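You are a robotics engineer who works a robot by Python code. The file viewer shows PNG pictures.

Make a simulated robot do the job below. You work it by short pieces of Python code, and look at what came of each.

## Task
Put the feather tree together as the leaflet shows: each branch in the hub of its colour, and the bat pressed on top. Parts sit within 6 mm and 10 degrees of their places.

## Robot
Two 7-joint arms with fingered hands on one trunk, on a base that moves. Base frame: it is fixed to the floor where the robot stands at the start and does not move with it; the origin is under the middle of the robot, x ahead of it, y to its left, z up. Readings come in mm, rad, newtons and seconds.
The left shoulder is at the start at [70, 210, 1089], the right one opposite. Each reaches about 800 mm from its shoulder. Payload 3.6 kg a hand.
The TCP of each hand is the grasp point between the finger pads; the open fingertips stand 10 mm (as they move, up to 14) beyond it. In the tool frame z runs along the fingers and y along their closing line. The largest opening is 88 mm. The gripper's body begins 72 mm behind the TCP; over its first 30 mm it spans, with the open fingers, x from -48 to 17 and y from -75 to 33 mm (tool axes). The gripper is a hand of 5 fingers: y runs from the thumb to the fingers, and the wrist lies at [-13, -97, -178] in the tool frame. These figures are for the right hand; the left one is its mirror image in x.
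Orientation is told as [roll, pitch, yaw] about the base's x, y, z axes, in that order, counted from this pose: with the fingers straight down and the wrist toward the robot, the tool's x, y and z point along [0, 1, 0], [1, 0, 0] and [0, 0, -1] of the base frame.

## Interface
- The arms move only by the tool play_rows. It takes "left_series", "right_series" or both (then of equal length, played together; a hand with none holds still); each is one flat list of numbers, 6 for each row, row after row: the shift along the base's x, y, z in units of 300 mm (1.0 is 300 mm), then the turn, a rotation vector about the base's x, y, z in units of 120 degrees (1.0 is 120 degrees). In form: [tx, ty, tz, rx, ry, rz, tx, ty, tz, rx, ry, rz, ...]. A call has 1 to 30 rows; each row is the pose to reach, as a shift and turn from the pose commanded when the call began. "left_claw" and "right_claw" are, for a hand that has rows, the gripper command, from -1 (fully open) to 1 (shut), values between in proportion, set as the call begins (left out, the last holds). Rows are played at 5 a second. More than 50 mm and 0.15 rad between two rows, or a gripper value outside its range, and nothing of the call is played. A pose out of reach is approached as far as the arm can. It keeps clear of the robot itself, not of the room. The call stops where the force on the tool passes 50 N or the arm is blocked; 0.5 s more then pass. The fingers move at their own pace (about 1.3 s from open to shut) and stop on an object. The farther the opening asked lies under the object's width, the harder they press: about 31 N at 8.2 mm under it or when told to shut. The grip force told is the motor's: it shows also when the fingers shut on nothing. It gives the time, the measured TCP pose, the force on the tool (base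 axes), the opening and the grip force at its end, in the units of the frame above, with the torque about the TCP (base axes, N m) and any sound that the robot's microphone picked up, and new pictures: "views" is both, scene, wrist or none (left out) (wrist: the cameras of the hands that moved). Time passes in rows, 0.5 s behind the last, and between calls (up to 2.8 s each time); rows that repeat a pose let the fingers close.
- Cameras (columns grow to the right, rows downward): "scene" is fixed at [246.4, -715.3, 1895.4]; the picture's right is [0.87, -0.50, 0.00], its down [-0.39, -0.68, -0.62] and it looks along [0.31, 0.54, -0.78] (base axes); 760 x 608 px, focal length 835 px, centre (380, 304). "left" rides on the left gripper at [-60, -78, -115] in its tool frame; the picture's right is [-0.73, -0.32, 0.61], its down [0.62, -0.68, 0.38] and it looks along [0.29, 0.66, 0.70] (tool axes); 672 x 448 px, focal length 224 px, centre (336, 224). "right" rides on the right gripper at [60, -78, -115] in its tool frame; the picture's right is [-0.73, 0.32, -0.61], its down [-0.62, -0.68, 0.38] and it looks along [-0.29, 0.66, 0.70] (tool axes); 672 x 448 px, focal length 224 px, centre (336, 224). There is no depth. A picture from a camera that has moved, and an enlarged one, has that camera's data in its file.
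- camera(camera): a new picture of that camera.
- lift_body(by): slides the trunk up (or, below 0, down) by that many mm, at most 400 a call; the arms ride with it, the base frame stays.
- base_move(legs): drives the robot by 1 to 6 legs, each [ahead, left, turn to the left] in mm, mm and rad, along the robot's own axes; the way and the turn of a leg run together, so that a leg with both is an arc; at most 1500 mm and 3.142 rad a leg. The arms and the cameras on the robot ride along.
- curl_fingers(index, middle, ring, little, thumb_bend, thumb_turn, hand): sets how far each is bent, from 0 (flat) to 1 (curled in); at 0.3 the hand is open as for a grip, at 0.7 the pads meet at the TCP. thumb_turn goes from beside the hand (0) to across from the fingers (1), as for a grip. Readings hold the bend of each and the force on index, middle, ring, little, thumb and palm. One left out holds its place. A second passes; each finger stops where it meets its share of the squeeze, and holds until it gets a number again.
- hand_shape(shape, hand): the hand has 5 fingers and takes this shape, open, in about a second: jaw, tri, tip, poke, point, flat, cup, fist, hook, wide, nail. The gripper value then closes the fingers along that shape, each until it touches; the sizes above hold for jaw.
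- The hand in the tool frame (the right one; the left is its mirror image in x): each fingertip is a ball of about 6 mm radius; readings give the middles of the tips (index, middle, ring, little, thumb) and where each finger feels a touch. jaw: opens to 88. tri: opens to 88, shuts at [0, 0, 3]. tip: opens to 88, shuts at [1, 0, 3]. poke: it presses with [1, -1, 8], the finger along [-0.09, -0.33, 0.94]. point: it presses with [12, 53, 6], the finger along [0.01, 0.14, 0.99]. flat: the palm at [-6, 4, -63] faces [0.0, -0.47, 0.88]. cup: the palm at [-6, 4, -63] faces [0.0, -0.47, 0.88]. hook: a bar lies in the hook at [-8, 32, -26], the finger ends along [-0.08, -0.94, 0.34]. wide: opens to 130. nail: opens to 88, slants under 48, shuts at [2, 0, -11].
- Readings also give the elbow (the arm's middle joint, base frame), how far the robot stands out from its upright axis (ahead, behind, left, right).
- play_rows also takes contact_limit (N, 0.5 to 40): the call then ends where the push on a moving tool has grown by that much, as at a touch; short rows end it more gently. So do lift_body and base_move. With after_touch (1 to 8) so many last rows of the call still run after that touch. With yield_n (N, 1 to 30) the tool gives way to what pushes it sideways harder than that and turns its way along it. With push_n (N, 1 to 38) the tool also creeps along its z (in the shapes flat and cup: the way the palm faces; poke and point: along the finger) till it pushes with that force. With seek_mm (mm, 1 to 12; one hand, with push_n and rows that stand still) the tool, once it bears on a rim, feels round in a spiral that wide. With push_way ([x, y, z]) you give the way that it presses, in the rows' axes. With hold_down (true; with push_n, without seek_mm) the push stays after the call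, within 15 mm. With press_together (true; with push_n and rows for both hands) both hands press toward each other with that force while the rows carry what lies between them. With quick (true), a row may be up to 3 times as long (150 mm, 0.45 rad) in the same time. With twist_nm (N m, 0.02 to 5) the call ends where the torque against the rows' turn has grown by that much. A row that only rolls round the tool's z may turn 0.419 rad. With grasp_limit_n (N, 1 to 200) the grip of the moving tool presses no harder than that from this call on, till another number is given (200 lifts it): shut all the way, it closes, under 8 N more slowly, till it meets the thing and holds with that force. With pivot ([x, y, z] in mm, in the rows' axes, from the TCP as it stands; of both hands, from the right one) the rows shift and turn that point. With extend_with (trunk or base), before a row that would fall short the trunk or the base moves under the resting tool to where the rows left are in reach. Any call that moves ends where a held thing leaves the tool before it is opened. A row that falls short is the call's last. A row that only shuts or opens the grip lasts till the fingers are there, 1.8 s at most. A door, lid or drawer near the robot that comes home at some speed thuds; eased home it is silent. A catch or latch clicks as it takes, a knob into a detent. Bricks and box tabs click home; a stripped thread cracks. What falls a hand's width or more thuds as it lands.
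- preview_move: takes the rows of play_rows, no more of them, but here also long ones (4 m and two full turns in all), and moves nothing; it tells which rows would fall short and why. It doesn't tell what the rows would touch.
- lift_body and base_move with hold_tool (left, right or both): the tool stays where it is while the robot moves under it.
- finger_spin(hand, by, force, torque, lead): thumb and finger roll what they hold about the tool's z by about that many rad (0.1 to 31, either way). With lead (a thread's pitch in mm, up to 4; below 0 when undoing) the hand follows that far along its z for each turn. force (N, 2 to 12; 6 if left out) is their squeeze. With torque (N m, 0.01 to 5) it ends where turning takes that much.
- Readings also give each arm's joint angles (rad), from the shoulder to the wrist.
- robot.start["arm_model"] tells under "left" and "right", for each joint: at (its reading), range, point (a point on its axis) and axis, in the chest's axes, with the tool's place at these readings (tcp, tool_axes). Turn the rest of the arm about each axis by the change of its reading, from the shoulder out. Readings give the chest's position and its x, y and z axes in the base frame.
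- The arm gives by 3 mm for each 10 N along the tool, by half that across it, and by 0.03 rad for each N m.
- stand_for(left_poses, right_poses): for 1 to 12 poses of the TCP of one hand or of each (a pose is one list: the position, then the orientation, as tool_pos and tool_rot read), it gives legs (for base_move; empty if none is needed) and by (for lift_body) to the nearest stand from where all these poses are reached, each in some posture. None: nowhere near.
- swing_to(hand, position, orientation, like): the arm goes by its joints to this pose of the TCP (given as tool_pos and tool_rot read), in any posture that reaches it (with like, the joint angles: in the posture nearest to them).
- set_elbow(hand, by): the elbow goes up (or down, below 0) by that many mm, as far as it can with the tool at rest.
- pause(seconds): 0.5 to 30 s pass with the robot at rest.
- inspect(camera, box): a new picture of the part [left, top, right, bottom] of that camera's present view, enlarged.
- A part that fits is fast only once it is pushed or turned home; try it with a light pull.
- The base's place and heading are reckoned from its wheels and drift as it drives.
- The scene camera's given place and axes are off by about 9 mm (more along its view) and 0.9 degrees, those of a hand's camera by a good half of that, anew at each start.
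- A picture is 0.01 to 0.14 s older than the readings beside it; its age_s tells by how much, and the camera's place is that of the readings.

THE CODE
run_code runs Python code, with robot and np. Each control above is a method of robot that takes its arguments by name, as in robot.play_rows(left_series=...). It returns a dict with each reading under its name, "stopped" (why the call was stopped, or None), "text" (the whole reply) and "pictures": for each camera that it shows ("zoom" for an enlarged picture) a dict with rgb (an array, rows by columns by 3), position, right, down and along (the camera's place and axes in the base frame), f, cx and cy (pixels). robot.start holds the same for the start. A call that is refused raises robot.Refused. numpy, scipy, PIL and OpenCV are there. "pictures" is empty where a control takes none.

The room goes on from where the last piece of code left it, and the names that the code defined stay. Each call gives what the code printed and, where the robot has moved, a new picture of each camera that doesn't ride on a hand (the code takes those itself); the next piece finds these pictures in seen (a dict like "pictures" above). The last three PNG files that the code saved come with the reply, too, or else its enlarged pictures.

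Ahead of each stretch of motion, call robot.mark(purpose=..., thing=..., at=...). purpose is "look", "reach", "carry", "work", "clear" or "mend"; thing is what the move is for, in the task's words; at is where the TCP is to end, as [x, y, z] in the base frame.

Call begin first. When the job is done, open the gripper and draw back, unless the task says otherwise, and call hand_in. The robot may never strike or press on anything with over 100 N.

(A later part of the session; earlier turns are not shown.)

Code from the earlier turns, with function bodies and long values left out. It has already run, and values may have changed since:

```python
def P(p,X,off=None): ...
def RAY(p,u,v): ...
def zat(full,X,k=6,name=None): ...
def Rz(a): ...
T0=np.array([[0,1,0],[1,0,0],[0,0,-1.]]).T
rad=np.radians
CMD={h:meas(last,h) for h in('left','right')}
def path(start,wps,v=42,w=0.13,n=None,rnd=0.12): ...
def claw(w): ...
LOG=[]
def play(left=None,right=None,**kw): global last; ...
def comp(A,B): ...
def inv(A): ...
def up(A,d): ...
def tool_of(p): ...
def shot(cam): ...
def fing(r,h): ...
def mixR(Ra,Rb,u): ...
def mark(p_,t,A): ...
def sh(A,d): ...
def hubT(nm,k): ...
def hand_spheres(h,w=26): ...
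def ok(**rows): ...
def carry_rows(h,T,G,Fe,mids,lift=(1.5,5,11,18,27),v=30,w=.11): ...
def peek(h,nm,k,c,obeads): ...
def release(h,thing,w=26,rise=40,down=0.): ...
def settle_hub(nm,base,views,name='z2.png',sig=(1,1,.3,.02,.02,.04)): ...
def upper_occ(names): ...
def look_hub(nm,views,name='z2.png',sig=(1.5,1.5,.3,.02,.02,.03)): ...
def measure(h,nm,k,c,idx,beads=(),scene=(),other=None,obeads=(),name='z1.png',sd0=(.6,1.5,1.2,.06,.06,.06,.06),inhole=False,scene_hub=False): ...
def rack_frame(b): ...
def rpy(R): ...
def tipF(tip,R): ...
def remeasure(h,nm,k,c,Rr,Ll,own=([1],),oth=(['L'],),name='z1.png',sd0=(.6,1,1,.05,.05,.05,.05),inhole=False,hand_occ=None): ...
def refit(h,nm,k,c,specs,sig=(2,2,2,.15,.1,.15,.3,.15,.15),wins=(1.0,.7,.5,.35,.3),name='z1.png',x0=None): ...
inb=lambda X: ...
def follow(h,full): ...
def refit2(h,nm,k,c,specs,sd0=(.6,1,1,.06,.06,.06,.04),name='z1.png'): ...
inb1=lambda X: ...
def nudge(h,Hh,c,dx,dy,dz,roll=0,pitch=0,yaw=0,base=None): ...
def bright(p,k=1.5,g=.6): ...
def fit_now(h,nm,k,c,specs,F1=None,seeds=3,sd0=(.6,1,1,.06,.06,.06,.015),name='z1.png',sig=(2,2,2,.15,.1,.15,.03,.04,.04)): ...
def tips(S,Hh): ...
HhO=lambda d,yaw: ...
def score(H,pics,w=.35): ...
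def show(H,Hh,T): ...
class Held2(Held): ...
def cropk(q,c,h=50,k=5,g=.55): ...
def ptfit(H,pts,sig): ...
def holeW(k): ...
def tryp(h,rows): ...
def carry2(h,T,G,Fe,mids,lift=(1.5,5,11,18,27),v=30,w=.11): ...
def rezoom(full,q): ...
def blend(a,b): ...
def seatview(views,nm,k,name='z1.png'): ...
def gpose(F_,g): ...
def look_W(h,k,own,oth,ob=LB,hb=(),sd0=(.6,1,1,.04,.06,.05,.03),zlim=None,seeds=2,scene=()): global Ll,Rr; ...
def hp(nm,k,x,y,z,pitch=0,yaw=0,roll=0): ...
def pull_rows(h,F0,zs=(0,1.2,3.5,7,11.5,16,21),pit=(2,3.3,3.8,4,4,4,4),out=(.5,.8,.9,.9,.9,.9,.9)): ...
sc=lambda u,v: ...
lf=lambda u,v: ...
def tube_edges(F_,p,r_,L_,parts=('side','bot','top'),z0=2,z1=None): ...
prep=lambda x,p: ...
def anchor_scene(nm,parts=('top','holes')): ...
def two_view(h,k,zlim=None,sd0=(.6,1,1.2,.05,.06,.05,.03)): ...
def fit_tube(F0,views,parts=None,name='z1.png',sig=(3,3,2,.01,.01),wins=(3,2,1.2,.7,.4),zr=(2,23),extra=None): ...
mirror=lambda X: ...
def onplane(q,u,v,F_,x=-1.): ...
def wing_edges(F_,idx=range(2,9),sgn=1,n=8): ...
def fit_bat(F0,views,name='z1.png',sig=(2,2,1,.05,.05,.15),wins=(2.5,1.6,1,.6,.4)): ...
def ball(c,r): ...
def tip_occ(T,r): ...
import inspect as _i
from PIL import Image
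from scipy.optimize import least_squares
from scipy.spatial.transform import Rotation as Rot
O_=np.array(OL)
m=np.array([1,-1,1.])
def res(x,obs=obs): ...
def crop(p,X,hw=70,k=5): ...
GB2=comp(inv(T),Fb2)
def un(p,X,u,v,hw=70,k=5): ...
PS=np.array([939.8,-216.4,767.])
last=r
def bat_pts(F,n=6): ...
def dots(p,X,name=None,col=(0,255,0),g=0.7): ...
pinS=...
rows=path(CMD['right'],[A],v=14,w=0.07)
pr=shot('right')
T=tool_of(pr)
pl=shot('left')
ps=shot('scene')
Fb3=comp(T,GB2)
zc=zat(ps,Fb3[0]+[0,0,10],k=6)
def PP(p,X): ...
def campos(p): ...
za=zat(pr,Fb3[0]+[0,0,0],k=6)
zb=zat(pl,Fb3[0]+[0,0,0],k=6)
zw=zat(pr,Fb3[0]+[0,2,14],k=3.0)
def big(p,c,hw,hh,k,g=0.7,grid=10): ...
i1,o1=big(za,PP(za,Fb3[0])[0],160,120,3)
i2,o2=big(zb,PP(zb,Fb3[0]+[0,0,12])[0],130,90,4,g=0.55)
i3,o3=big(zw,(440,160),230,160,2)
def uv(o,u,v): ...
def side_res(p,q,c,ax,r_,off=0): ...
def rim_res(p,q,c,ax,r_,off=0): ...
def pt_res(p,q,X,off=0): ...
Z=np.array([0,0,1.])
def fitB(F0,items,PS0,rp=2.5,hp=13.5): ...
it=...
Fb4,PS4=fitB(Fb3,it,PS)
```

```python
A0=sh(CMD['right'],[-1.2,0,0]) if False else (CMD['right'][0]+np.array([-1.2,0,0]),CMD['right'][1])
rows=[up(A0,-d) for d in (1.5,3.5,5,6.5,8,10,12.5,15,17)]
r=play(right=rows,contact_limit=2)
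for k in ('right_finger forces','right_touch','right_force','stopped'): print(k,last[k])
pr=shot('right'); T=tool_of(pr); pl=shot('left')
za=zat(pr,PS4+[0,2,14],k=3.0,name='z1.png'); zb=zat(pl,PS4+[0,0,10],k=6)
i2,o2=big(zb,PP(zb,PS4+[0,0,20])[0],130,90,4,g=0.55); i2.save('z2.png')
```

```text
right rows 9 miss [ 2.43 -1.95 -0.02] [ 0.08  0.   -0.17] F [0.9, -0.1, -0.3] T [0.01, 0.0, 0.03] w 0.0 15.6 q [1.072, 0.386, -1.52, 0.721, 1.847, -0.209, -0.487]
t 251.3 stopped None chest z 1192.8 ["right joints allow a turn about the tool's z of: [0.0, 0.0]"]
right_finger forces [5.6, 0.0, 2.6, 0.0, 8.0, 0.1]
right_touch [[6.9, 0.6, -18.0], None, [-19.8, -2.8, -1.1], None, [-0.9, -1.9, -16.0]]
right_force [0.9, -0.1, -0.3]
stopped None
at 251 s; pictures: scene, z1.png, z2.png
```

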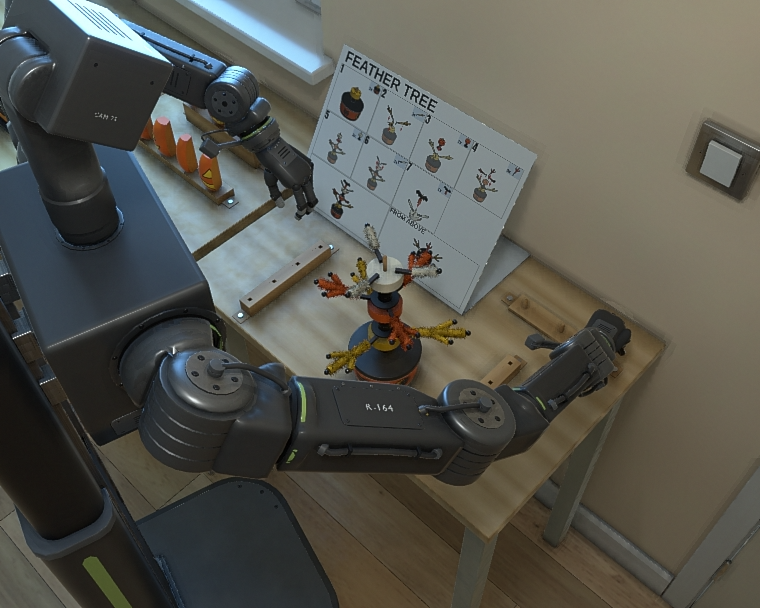

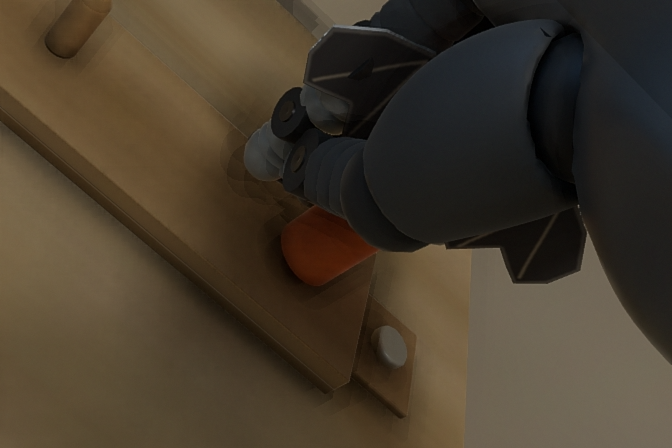

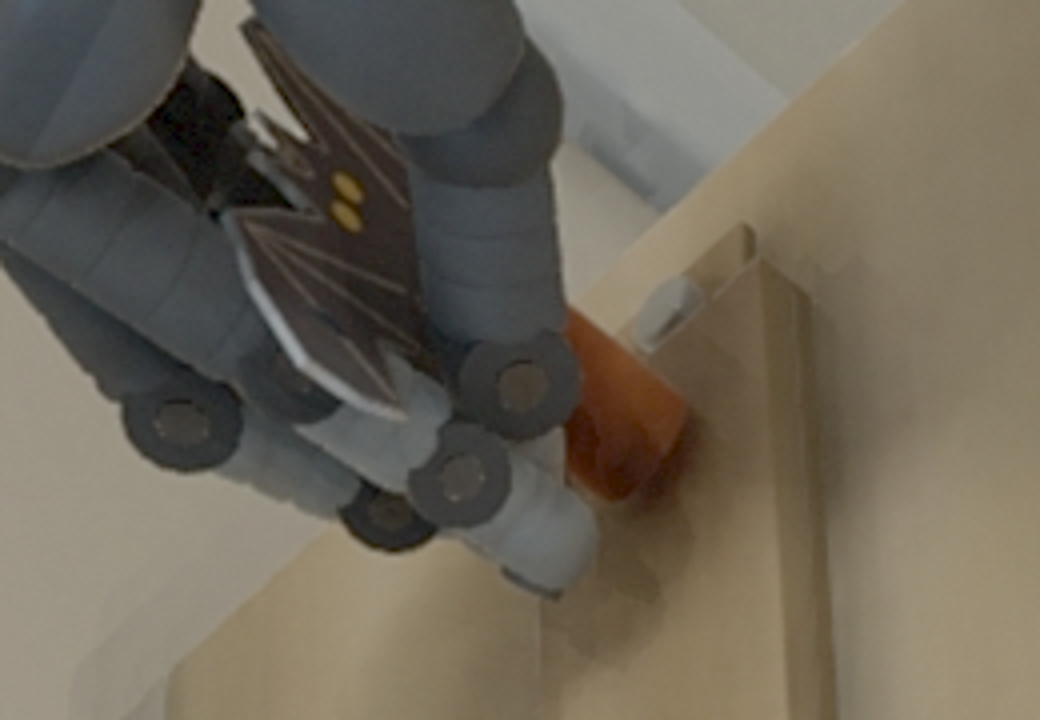

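```python
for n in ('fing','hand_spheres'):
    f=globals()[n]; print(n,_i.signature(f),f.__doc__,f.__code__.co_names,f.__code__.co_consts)
try: print(np.round(hand_spheres('right',26),1))
except Exception as e: print(e)
ps=shot('scene'); TL=tool_of(pl)
zs=zat(ps,TL[0]+[0,0,25],k=6); Image.fromarray((255*(zs['rgb']/255.)**0.7).astype(np.uint8)).save('z1.png')
zz=zat(pl,TL[0]+TL[1]@np.array([10,0,-20]),k=3); Image.fromarray((255*(zz['rgb']/255.)**0.7).astype(np.uint8)).save('z2.png')
```

```text
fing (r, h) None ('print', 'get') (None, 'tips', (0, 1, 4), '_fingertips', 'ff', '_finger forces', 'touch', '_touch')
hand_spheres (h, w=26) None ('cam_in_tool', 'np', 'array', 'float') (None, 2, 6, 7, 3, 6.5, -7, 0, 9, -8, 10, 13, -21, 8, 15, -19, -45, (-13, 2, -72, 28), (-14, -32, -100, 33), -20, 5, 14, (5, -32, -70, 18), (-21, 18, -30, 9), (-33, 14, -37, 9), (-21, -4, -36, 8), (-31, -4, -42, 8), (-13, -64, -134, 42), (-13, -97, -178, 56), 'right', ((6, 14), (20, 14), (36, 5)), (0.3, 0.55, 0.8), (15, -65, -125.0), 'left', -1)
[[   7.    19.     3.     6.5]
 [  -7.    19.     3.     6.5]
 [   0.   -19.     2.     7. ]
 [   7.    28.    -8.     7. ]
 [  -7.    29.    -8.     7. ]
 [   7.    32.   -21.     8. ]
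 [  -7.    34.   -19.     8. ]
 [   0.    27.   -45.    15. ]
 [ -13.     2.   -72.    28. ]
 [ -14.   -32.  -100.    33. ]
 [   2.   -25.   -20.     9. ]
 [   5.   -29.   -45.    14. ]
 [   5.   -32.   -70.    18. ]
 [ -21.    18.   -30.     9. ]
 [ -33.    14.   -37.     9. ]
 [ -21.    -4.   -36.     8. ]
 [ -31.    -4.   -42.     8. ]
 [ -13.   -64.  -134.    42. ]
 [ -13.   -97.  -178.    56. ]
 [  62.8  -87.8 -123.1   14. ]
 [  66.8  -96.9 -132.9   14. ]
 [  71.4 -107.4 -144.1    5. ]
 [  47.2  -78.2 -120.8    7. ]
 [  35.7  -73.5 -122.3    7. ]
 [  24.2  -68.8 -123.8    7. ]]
at 251 s; pictures: z1.png, z2.png
```

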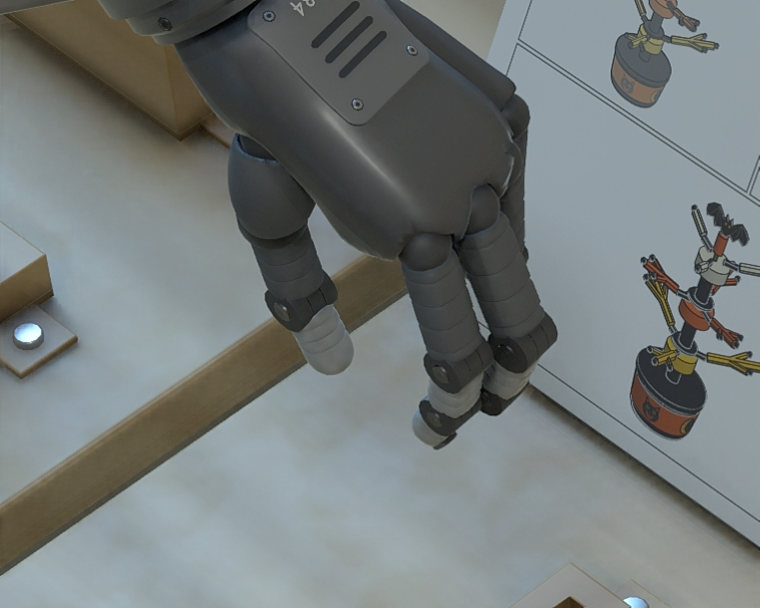

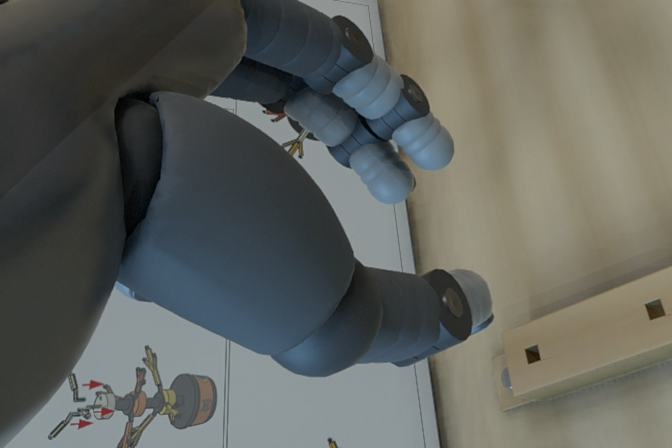

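```python
Fs=(np.array([PS4[0],PS4[1],767.]),Rz(rad(18)))
off=T[0]-CMD['right'][0]; print('tool-cmd',off)
Gab=(Fs[0]+[0,0,73]-np.array([1.5,-1,0]),Rz(rad(18))@T0)
S=CMD['right']
W1=(S[0]+np.array([-2,-3,12.]),mixR(S[1],Gab[1],0.3))
rows=[S,S]+path(S,[W1,Gab],v=20,w=0.1)
def jaw_sph(w):
    a_=w/2
    L=[(x,a_+6,3,6.5) for x in (5,-9,-23)]+[(-36,a_+5,-13,6.5),(0,-a_-6.5,2,7)]+[(x,a_+14,-9,7.5) for x in (5,-9,-23)]+[(x,a_*.8+21,-21,8) for x in (5,-9,-23)]
    L+=[(2,-a_*.85-14,-20,9),(5,-a_*.5-22.5,-45,14),(0,27+(a_-13)*.4,-45,15),(-13,2,-72,28)]
    return np.array(L,float)
plate=np.array([[0,y,z] for y in np.arange(-37,38,2.) for z in np.arange(26,59,2.) if z>26+abs(y)*.15 and z<58-max(0,abs(y)-20)*.6]+[[8*np.cos(t),8*np.sin(t),z] for t in np.linspace(0,6.28,20) for z in np.arange(0,27,3.)])
PW=Fs[0]+plate@Fs[1].T
for i,B in enumerate(rows):
    Sp=jaw_sph(44); C=B[0]+off+Sp[:,:3]@B[1].T
    D=np.linalg.norm(C[:,None]-PW[None],axis=2)-Sp[:,3:4]
    print(i,B[0].round(1),'bat',D.min().round(1),int(D.min(1).argmin()),'low',(C[:,2]-Sp[:,3]).min().round(1)-767)
ok(right=rows)
```

```text
tool-cmd [ 2.37 -1.52 -0.63]
0 [ 939.8 -196.3  782.1] bat 0.7 14 low -2.8999999999999773
1 [ 939.8 -196.3  782.1] bat 0.7 14 low -2.8999999999999773
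2 [ 939.2 -197.1  785.3] bat 4.0 14 low 0.8999999999999773
3 [ 937.9 -199.8  795.3] bat 11.0 4 low 12.899999999999977
4 [ 938.2 -205.   810. ] bat 15.0 4 low 29.5
5 [ 938.6 -210.4  825. ] bat 19.4 4 low 46.39999999999998
6 [ 938.9 -214.4  836.3] bat 22.3 4 low 59.10000000000002
7 [ 939.  -215.7  840. ] bat 24.3 4 low 62.89999999999998
every row is in reach
at 251 s; pictures: scene
```

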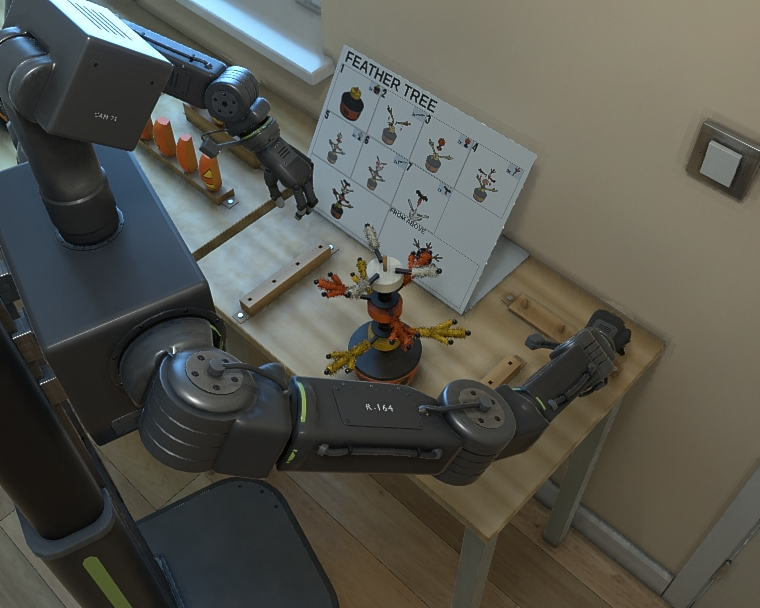

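```python
mark('mend','bat',Gab)
rows=[up(S,0.5),up(S,1.0),up(S,1.5)]+path(up(S,1.5),[W1,Gab],v=20,w=0.1)
for i,B in enumerate(rows):
    Sp=jaw_sph(28)[:14]; C=B[0]+off+Sp[:,:3]@B[1].T
    D=np.linalg.norm(C[:,None]-PW[None],axis=2)-Sp[:,3:4]
    print(i,'bat',D.min().round(1),int(D.min(1).argmin()),'low',round((C[:,2]-Sp[:,3]).min()-767,1),end=' | ')
r=play(right=rows,right_claw=claw(28))
fing(last,'right')
pr=shot('right'); T=tool_of(pr); pl=shot('left')
za=zat(pr,Fs[0]+[0,0,35],k=3.5); zb=zat(pl,Fs[0]+[0,0,35],k=6)
dots(za,bat_pts(Fs),'z1.png')
i2,o2=big(zb,PP(zb,Fs[0]+[0,0,35])[0],130,90,4,g=0.55); i2.save('z2.png')
```

```text
0 bat 4.0 4 low -0.0 | 1 bat 4.0 4 low 0.5 | 2 bat 4.0 4 low 1.0 | 3 bat 4.2 4 low 4.2 | 4 bat 5.0 4 low 14.6 | 5 bat 9.8 4 low 30.6 | 6 bat 11.4 4 low 47.0 | 7 bat 15.0 4 low 59.3 | 8 bat 17.5 4 low 62.9 | right rows 9 miss [ 0.13 -1.41  0.3 ] [ 0.07 -0.04  0.28] F [-0.2, 0.6, -0.7] T [0.0, -0.03, -0.01] w 26.1 0.2 q [1.421, 0.363, -1.981, 0.806, 1.667, -0.497, 0.202]
t 254.8 stopped None chest z 1191.8 ["right joints allow a turn about the tool's z of: [0.0, 0.0]"]
right tips [[4.8, 20.2, 3.2], [-8.9, 19.7, 3.2], [0.1, -21.2, 3.1]] ff [0.1, 0.0, 0.0, 0.0, 0.0, 0.0] touch None
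at 255 s; pictures: scene, z1.png, z2.png
```

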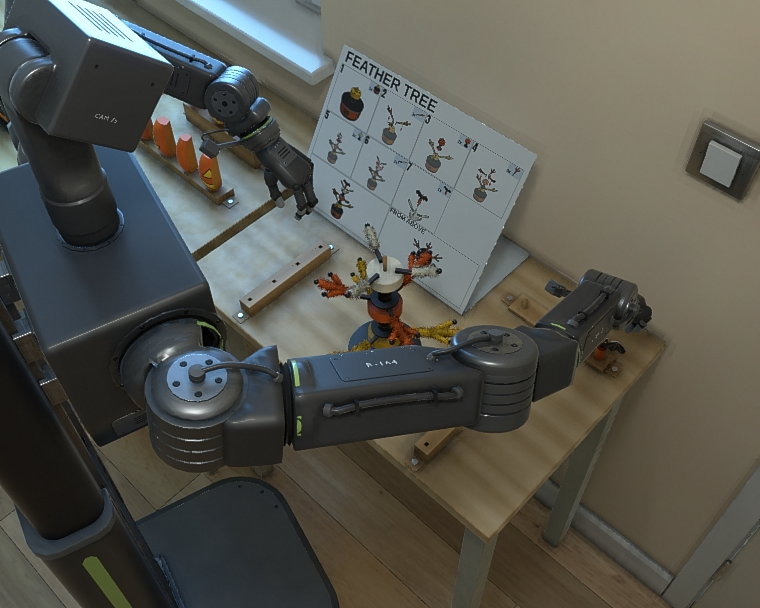

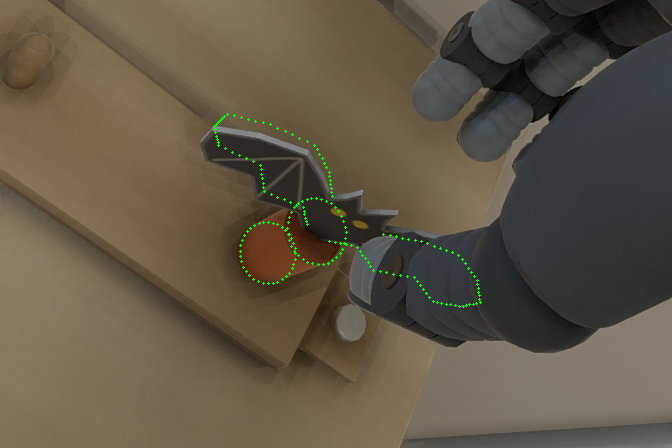

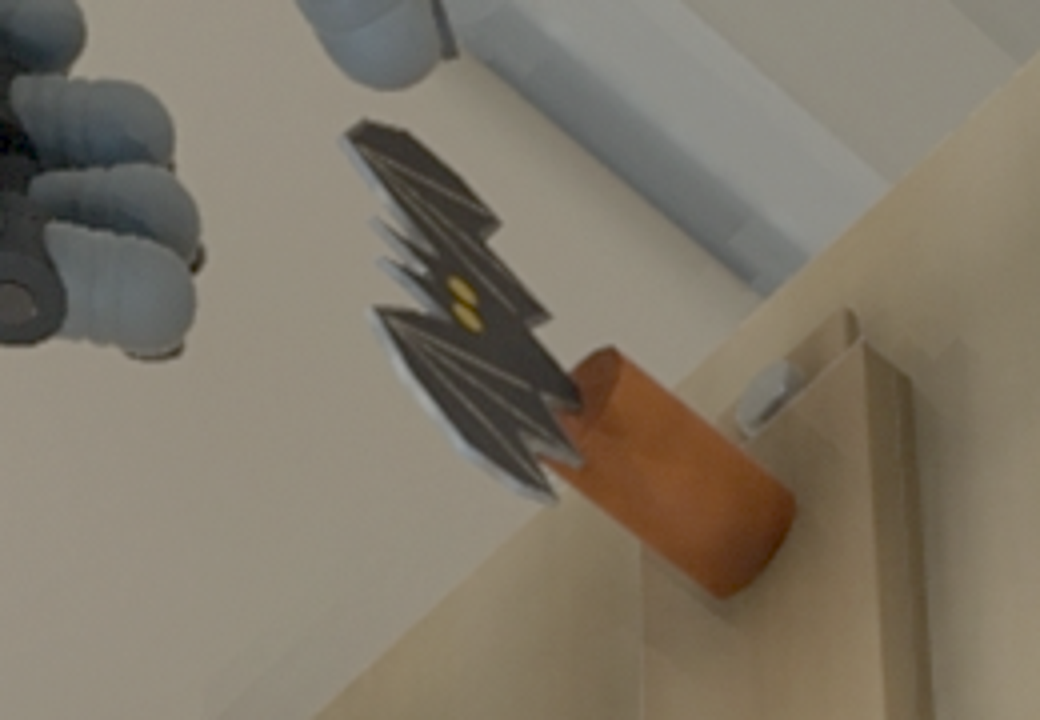

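```python
ps=shot('scene')
def on(p,u,v,z):
    o,d=RAY(p,u,v); return o+d*(z-o[2])/d[2]
e1=on(ps,666,343,758); e2=on(ps,540,262,758); print(e1,e2)
t_=(e2-e1)/np.linalg.norm(e2-e1); n_=np.array([t_[1],-t_[0],0]); print('edge behind bat',(e1-Fs[0])@n_)
zc=zat(ps,Fs[0]+[0,0,30],k=6); i3,o3=big(zc,PP(zc,Fs[0]+[0,0,30])[0],150,110,3); i3.save('z3.png')
i1,o1=big(za,(300,210),130,100,4); i1.save('z1.png'); print(o1,o2,o3)
```

```text
[1059.83 -246.77  758.  ] [986.4    2.13 758.  ]
edge behind bat 105.97592087076197
(170, 110, 4) (208, 132, 4) (230, 194, 3)
at 255 s; pictures: z3.png, z1.png
```

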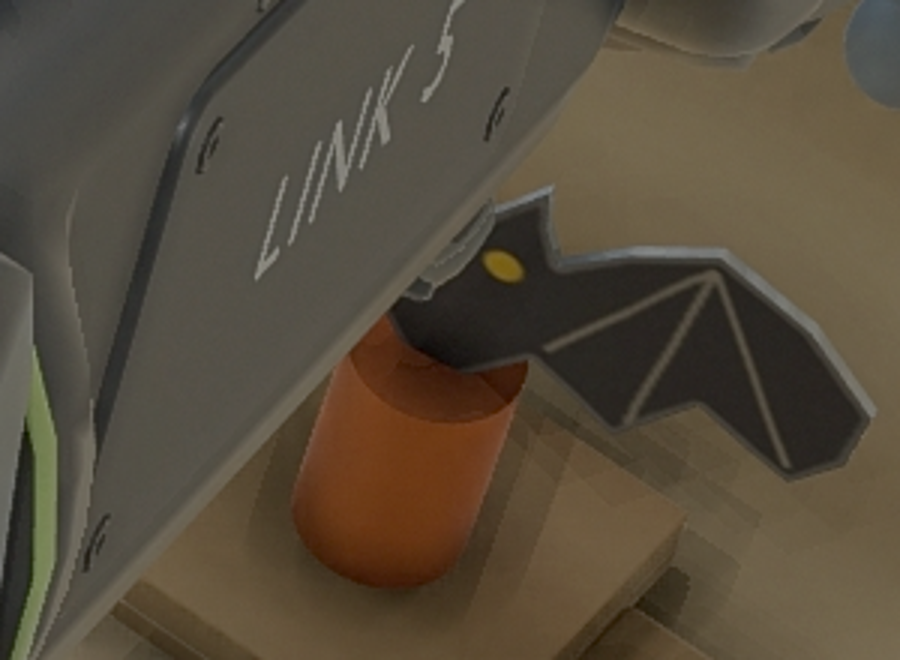

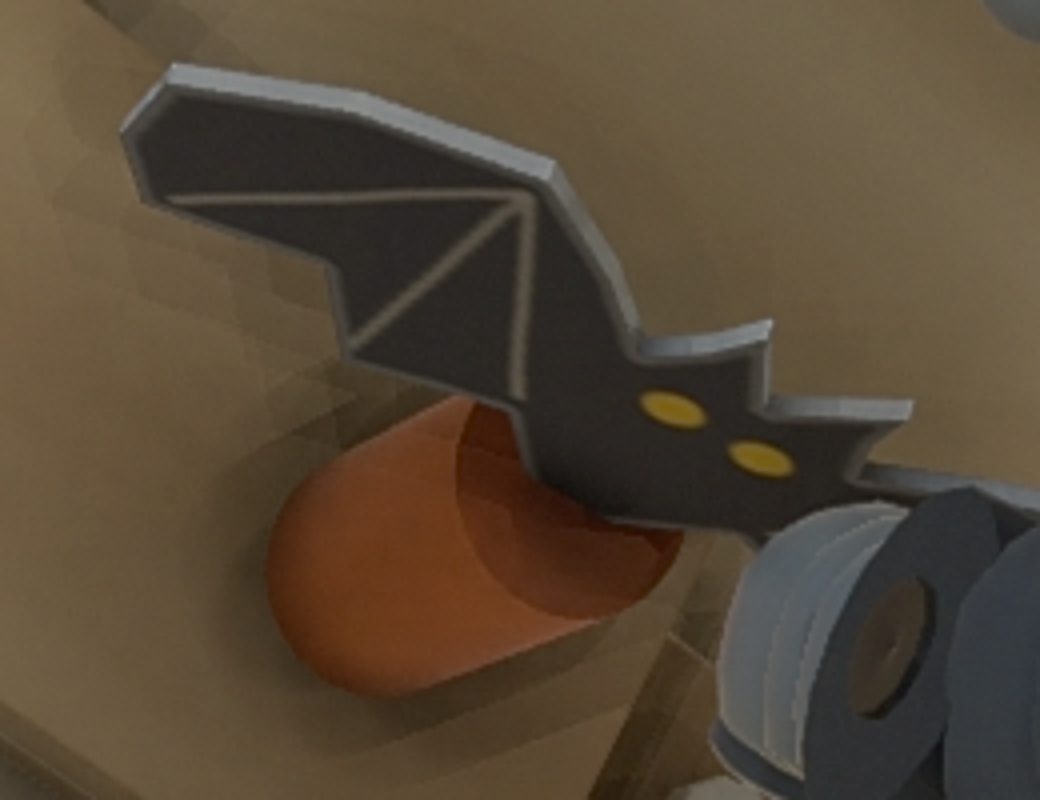

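```python
eyeL=np.array([-1,3.1,42.55]); eyeR=eyeL*m
it=[('ts',za,uv(o1,*q),0) for q in [(340,457),(450,405),(450,680),(570,629)]]+[('tb',za,uv(o1,*q),0) for q in [(290,505),(267,570),(290,648),(350,692)]]
it+=[('bp',za,uv(o1,*q),X) for q,X in [((543,183),O_[2]),((352,113),O_[3]),((168,84),O_[4]),((122,132),O_[5]),((143,200),O_[6]),((326,266),O_[7]),((342,357),O_[8]),((510,412),O_[9]),((632,360),O_[0]),((673,410),eyeL),((762,458),eyeR)]]
it+=[('ts',zb,uv(o2,*q),0) for q in [(640,372),(770,478),(570,480),(700,583)]]+[('tb',zb,uv(o2,*q),0) for q in [(795,510),(772,560),(730,596)]]
it+=[('bp',zb,uv(o2,*q),X) for q,X in [((380,310),O_[2]),((556,497),O_[6]),((582,462),O_[8]),((350,135),O_[2]*m),((499,222),O_[6]*m),((550,318),O_[8]*m),((468,317),eyeL),((461,291),eyeR)]]
it+=[('bp',zc,uv(o3,*q),X) for q,X in [((503,266),eyeR),((720,261),O_[2]*m),((812,332),O_[3]*m),((869,420),O_[4]*m),((843,464),O_[5]*m),((792,479),O_[6]*m),((697,408),O_[7]*m),((620,429),O_[8]*m),((533,358),O_[9]*m)]]
Fs2,_=fitB((Fs[0],Rz(rad(26))),it,PS4)
print('T',T[0],'cmd',CMD['right'][0])
r=robot.hand_shape(shape='tri',hand='right'); last=r; LOG.append(r); fing(last,'right'); print(last['right_fingertips'], last['right_tool_pos'])
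pr=shot('right'); za=zat(pr,Fs[0]+[0,0,35],k=3.5); dots(za,bat_pts(Fs2),'z1.png')
```

```text
bat [ 939.5  -216.24  767.53] axis [-0.    0.01  1.  ] yaw 25.2 pin [ 940.47 -216.69  766.66] rel [-0.97  0.45  0.86] sd [1.84 1.81 0.97] cam offs [-1.49  1.58 -0.35 -0.62  0.32 -0.21]
[ 0.  -0.6 -0.  -0.5 -0.5  0.2  0.3 -0.  -0.  -0.1  0.   0.1  0.   0.1 -0.1  0.1  0.1  0.2 -0.1 -0.1  0.4  0.2  0.2 -0.2 -0.2  0.  -0.1 -0.  -0.   0.1 -1.1
 -1.2 -1.3 -1.   0.   0.  -0.1 -0.7 -0.1  0.4  0.4 -0.  -0.4 -0.7 -0.   0.4 -0.   0.1 -0.4 -0.   0.2  0.2  0.1  0.1  0.   0.1 -0.2 -0.3  0.2  0.  -0.   0.3
  0.1 -0.2  0.2  0.3 -0.2 -0.6  0.2  0.2 -0.2 -0.  -0.   0.  -0.3  0.3 -0.1 -0.1  0.1 -0. ]
T [ 940.05 -216.38  839.86] cmd [ 938.97 -215.69  840.  ]
right tips [[6.8, 49.5, 1.9], [-7.2, 49.3, 3.9], [0.2, -48.2, 0.9]] ff [0.0, 0.1, 0.0, 0.0, 0.1, 0.0] touch None
[[6.8, 49.5, 1.9], [-7.2, 49.3, 3.9], [-20.8, -6.1, -42.2], [-30.7, -8.5, -47.7], [0.2, -48.2, 0.9]] [939.0, -217.2, 840.2]
at 257 s; pictures: scene, z1.png
```

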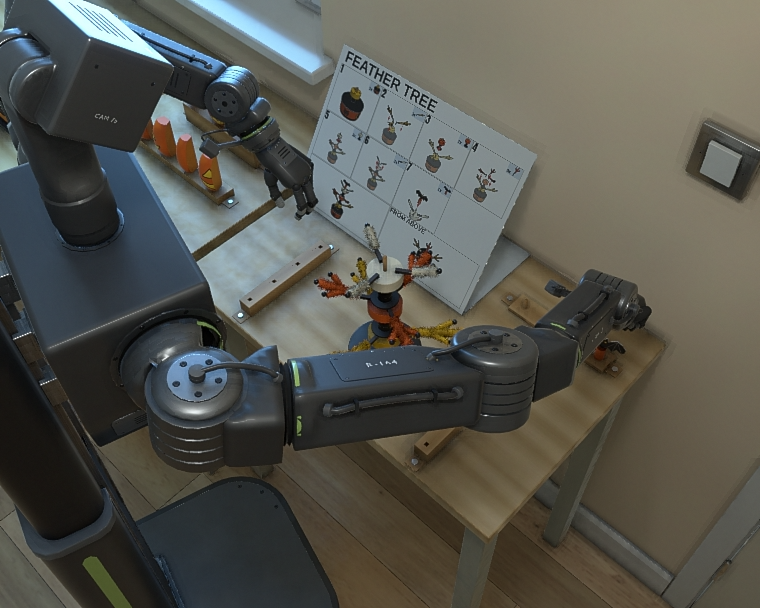

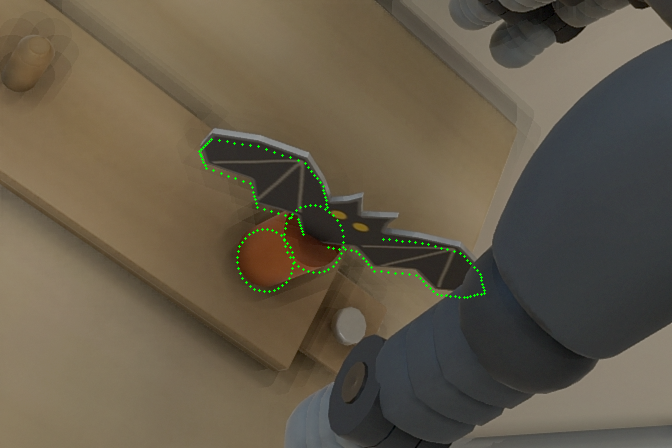

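```python
Tg=(Fs2[0]+np.array([0,0,40.5])+Rz(rad(25.2))@np.array([0.5,0,0]),Rz(rad(25.2))@T0)
Ag=comp(comp(Tg,inv(T)),CMD['right']); 
Ag=(CMD['right'][0]+Tg[0]-T[0],Tg[1]@T[1].T@CMD['right'][1]); print(Ag[0],T[1].round(3))
rows=path(CMD['right'],[Ag],v=11,w=0.06); ok(right=rows); print(len(rows))
r=play(right=rows,right_claw=claw(14)); fing(last,'right')
pr=shot('right'); T=tool_of(pr); pl=shot('left')
za=zat(pr,Fs[0]+[0,0,35],k=4); zb=zat(pl,Fs[0]+[0,0,35],k=6)
dots(za,bat_pts(Fs2),'z1.png')
i2,o2=big(zb,PP(zb,Fs[0]+[0,0,35])[0],130,90,4,g=0.55); i2.save('z2.png'); print(comp(inv(T),Fs2))
```

```text
[ 938.87 -215.34  808.17] [[-0.31  0.95 -0.  ]
 [ 0.95  0.31  0.  ]
 [ 0.    0.   -1.  ]]
every row is in reach
5
right rows 5 miss [ 0.73 -1.46  1.53] [-0.26 -0.01 -0.4 ] F [0.6, 0.6, 0.1] T [0.0, 0.02, -0.03] w 13.8 0.0 q [1.288, 0.302, -1.808, 0.606, 1.81, -0.527, -0.209]
t 261.4 stopped None chest z 1191.8 ["right joints allow a turn about the tool's z of: [0.0, 0.0]"]
right tips [[5.7, 9.9, 2.8], [-7.4, 10.2, 1.6], [0.6, -8.8, 0.9]] ff [0.1, 0.0, 0.1, 0.0, 0.1, 0.1] touch None
(array([ 0.77,  0.24, 41.43]), array([[ 0.01,  1.  ,  0.  ],
       [ 1.  , -0.01, -0.  ],
       [-0.  ,  0.  , -1.  ]]))
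at 261 s; pictures: scene, z1.png, z2.png
```

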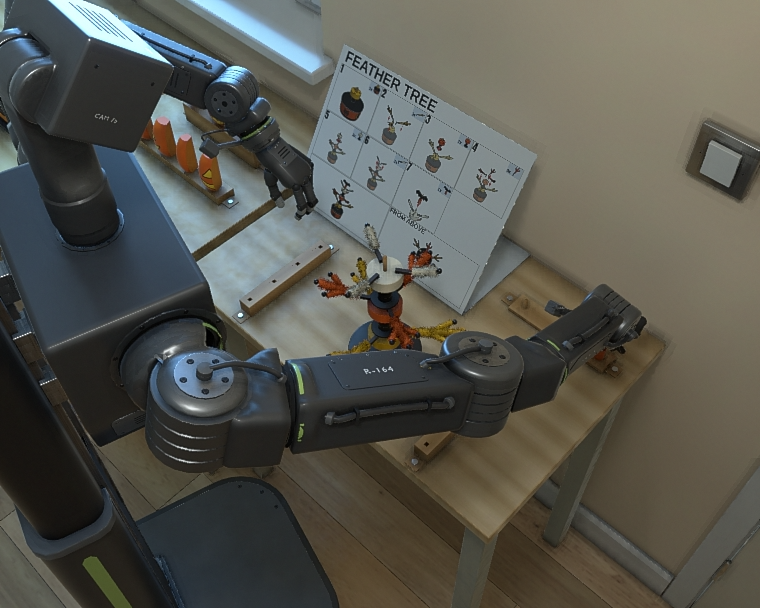

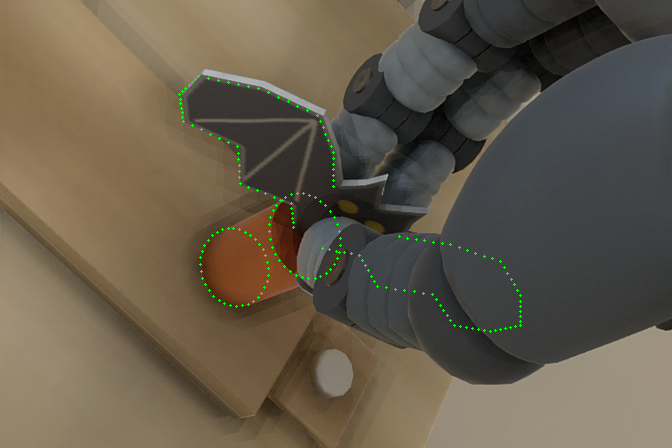

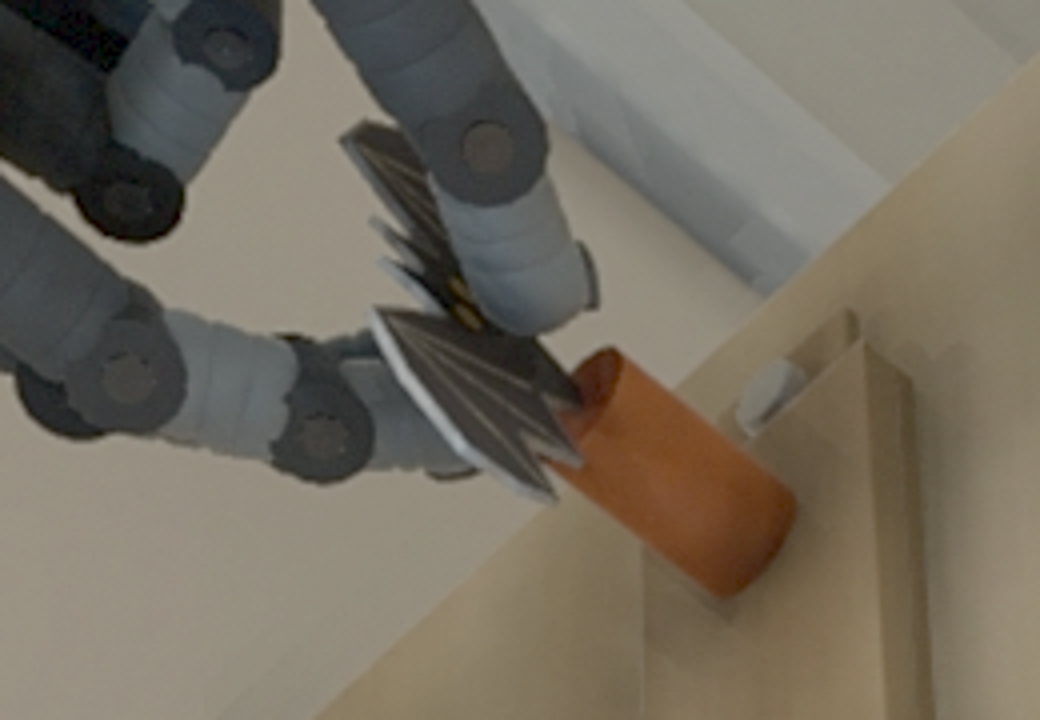

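```python
r=play(right=[CMD['right']]*3,right_claw=1,grasp_limit_n=26); fing(last,'right')
pr=shot('right'); T=tool_of(pr); pl=shot('left')
za=zat(pr,Fs[0]+[0,0,35],k=4); zb=zat(pl,Fs[0]+[0,0,35],k=6)
dots(za,bat_pts(Fs2),'z1.png')
i2,o2=big(zb,PP(zb,Fs[0]+[0,0,35])[0],130,90,4,g=0.55); i2.save('z2.png'); print(last['right_bend'], last.get('right_mean force'))
```

```text
right rows 3 miss [ 1.13 -1.46  1.53] [-0.31 -0.03 -0.4 ] F [0.3, 0.0, -0.2] T [0.03, 0.0, -0.03] w 0.3 26.0 q [1.288, 0.302, -1.808, 0.607, 1.81, -0.525, -0.208]
t 263.1 stopped None chest z 1191.8 ["right joints allow a turn about the tool's z of: [0.0, 0.0]"]
right tips [[8.2, 1.8, 2.6], [-6.9, 3.9, 3.0], [0.4, -5.6, 1.6]] ff [12.8, 12.6, 0.0, 0.1, 24.5, 0.0] touch [[7.8, -1.1, 3.1], [-7.4, 1.4, 3.1], None, None, [-0.4, -1.7, 2.0]]
[0.7, 0.71, 0.99, 1.0, 0.7, 1.0] [0.04, 0.17, 0.3]
at 263 s; pictures: scene, z1.png, z2.png
```

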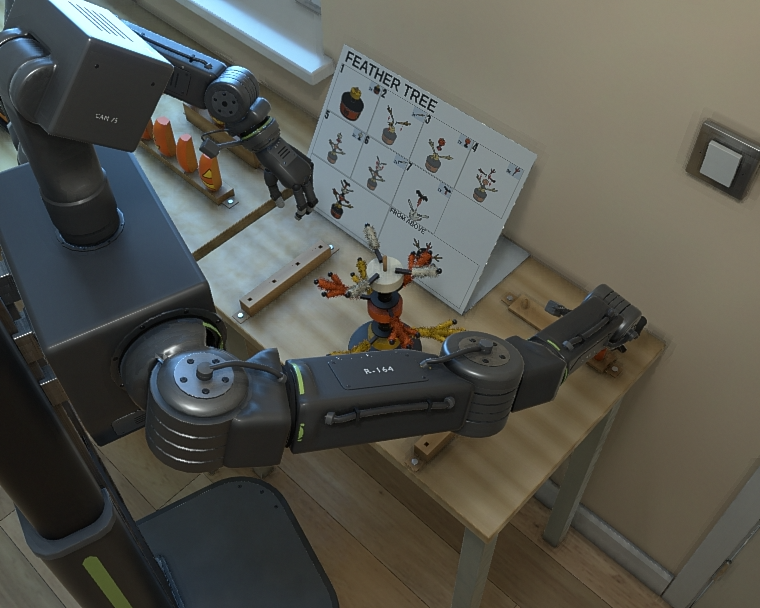

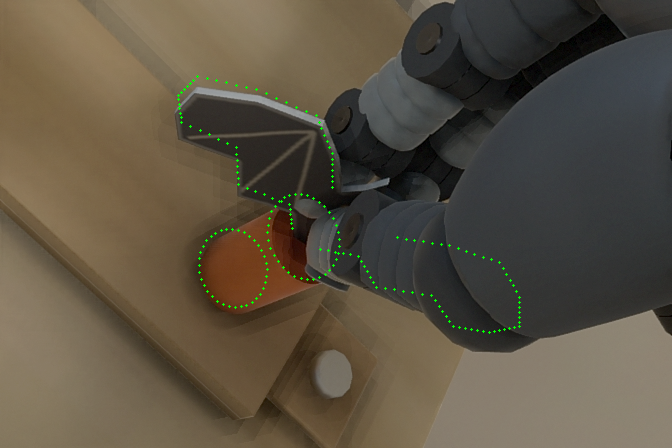

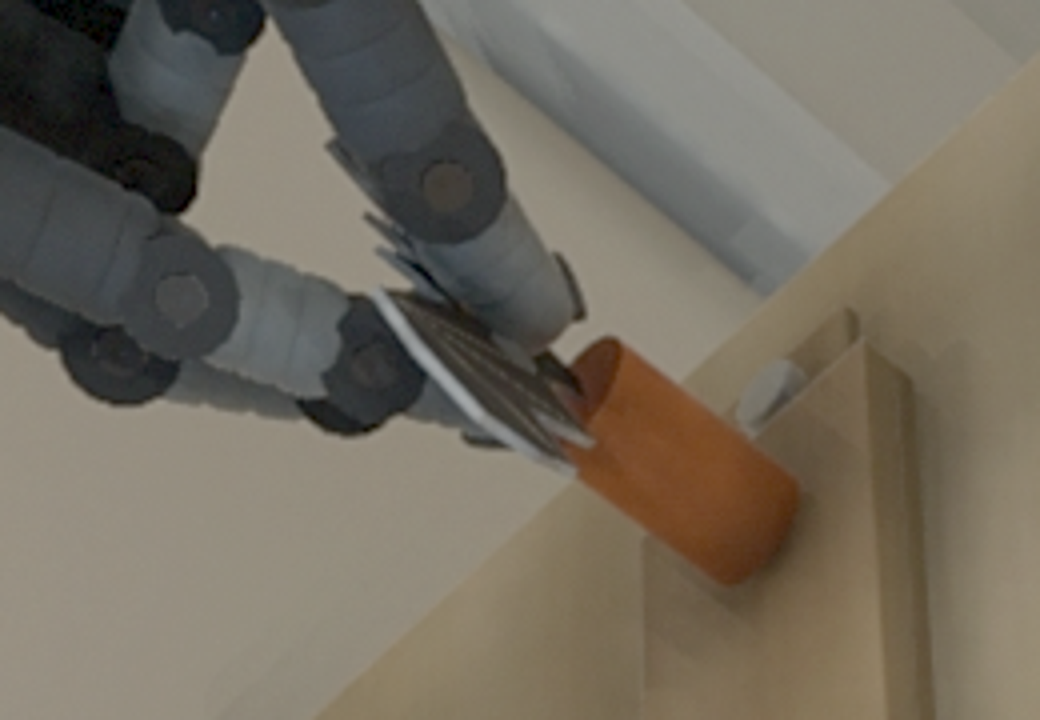

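```python
mark('carry','bat',up(CMD['right'],140))
rows=[up(CMD['right'],d) for d in (3,8,14,18)]
r=play(right=rows); fing(last,'right')
pr=shot('right'); T=tool_of(pr); pl=shot('left')
za=zat(pr,Fs[0]+[0,0,48],k=4); zb=zat(pl,Fs[0]+[0,0,35],k=6)
i1,o1=big(za,(310,215),170,130,3); i1.save('z1.png')
i2,o2=big(zb,PP(zb,Fs[0]+[0,0,42])[0],130,90,4,g=0.55); i2.save('z2.png'); print(o1,o2)
```

```text
right rows 4 miss [ 2.23 -0.56 -0.17] [-0.26 -0.01 -0.4 ] F [0.4, 0.3, -0.2] T [0.01, 0.0, -0.02] w 0.3 26.0 q [1.333, 0.339, -1.834, 0.691, 1.768, -0.538, -0.126]
t 264.5 stopped None chest z 1191.8 ["right joints allow a turn about the tool's z of: [0.0, 0.0]"]
right tips [[6.9, 2.7, 4.3], [-6.9, 3.9, 3.0], [-1.0, -4.6, 1.9]] ff [11.9, 12.1, 0.0, 0.1, 24.1, 0.0] touch [[7.4, 0.0, 3.0], [-6.8, 0.7, 2.8], None, None, [-0.5, -2.2, 1.9]]
(140, 85, 3) (195, 122, 4)
at 264 s; pictures: scene, z1.png, z2.png
```

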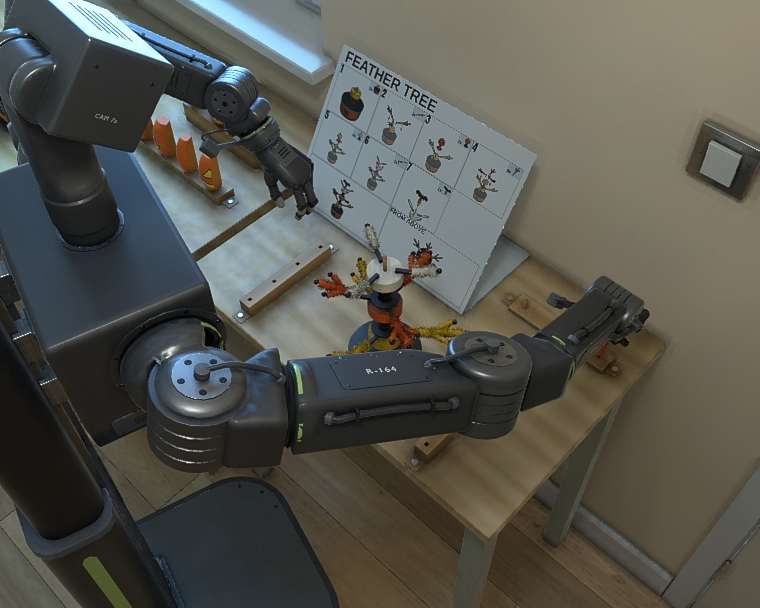

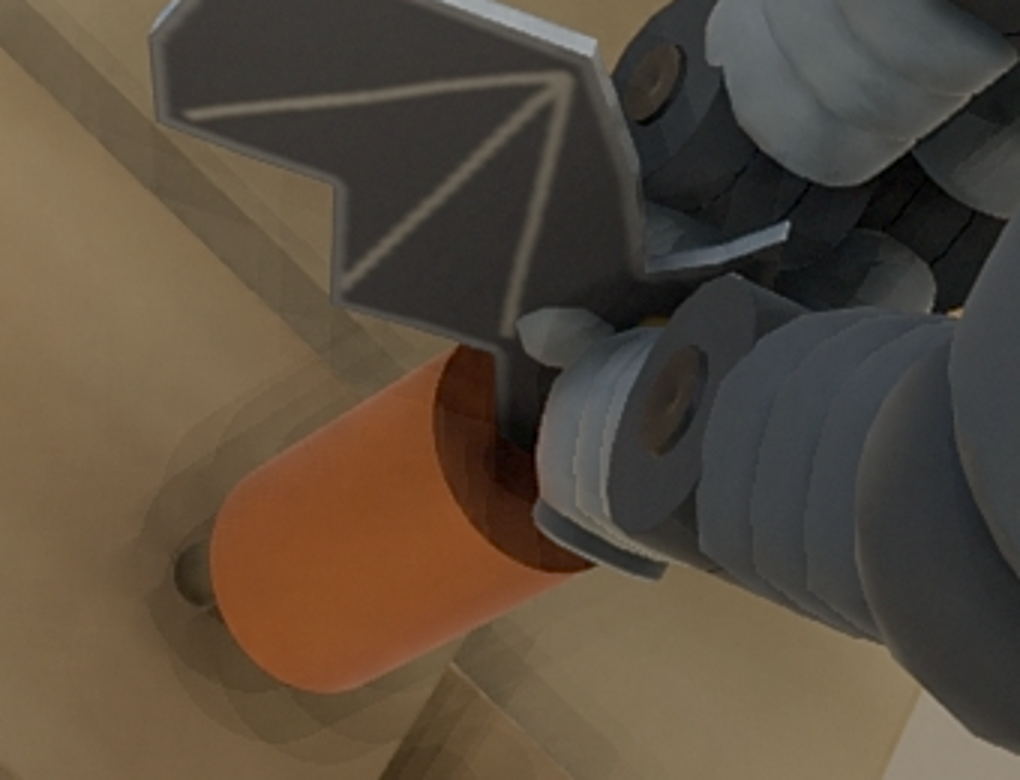

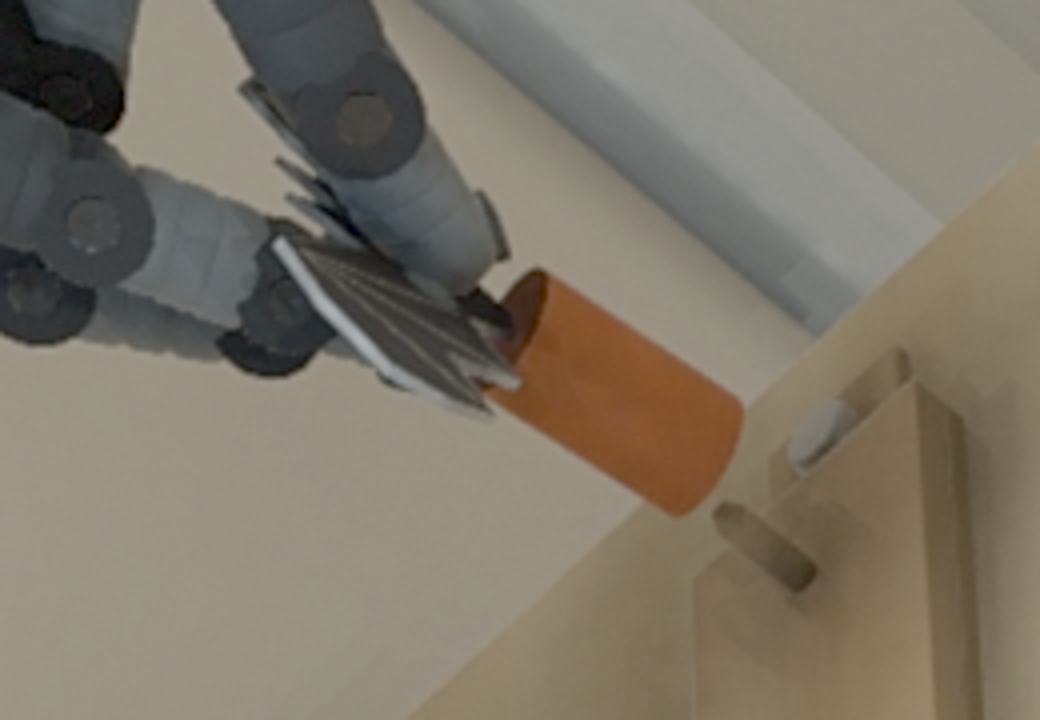

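```python
it=[('ts',za,uv(o1,*q),0) for q in [(260,468),(350,412),(435,358),(380,678),(470,632),(560,585)]]+[('tb',za,uv(o1,*q),0) for q in [(222,505),(211,555),(228,625),(270,675),(325,692)]]
it+=[('bp',za,uv(o1,*q),X) for q,X in [((588,56),O_[2]),((150,40),O_[5]),((157,120),O_[6]),((334,187),O_[7]),((333,303),O_[8]),((495,352),O_[9]),((643,274),O_[0])]]
it+=[('ts',zb,uv(o2,*q),0) for q in [(570,287),(720,385),(500,403),(650,499)]]+[('tb',zb,uv(o2,*q),0) for q in [(744,420),(725,470),(685,514)]]
it+=[('bp',zb,uv(o2,*q),X) for q,X in [((285,239),O_[2]),((493,412),O_[6]),((521,381),O_[8]),((250,88),O_[2]*m)]]
it+=[('pp',zb,uv(o2,724,512),np.array([0,0,13.5])),('pp',zb,uv(o2,803,577),np.zeros(3))]+[('pb',za,uv(o1,*q),0) for q in [(175,575),(185,597),(182,553)]]
Fb5,_=fitB((Fs2[0]+[0,0,18],Fs2[1]),it,PS4)
GB3=comp(inv(T),Fb5); print(GB3[0],GB3[1].round(3))
r=robot.lift_body(by=120); last=r; LOG.append(r)
for h in ('left','right'): CMD[h]=up(CMD[h],120)
fing(last,'right'); print(last['stopped'],last['right_tool_pos'],last['chest position'])
pr=shot('right'); T=tool_of(pr); Fb6=comp(T,GB3)
za=zat(pr,Fb6[0]+[0,0,30],k=4); dots(za,bat_pts(Fb6),'z1.png')
```

```text
bat [ 936.88 -218.21  785.39] axis [0.09 0.06 0.99] yaw 29.0 pin [ 940.69 -216.24  766.51] rel [-3.81 -1.97 18.88] sd [0.23 0.17 0.31] cam offs [-1.45  3.27 -0.18  0.    0.    0.  ]
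[-0.  -0.1 -0.   0.1  0.1 -0.1  0.1 -0.1 -0.1  0.1 -0.2  0.   0.   0.  -0.2  0.2  0.1 -0.  -0.1  0.3  0.   0.3 -0.2 -0.5  0.2 -0.8 -0.7 -0.7 -0.5 -0.1 -0.1
 -0.1  0.   0.   0.4  0.1 -0.3 -0.5 -0.5 -0.3 -1.2 -0.3  0.3  0.5  0.1 -0.2  0.   0.   0.1 -0.1 -0.3  0.7 -0.   0.   0.   0. ]
[-0.36 -4.57 40.15] [[ 0.08  1.    0.01]
 [ 0.99 -0.08  0.1 ]
 [ 0.1   0.   -0.99]]
right tips [[6.9, 2.7, 4.3], [-6.9, 3.9, 3.0], [0.5, -5.4, 1.0]] ff [11.9, 12.7, 0.0, 0.1, 24.7, 0.0] touch [[6.3, 0.2, 3.1], [-6.6, 0.9, 2.9], None, None, [-0.1, -2.5, 1.9]]
None [941.4, -216.1, 947.1] [236.1, -49.0, 1309.1]
at 267 s; pictures: scene, z1.png
```

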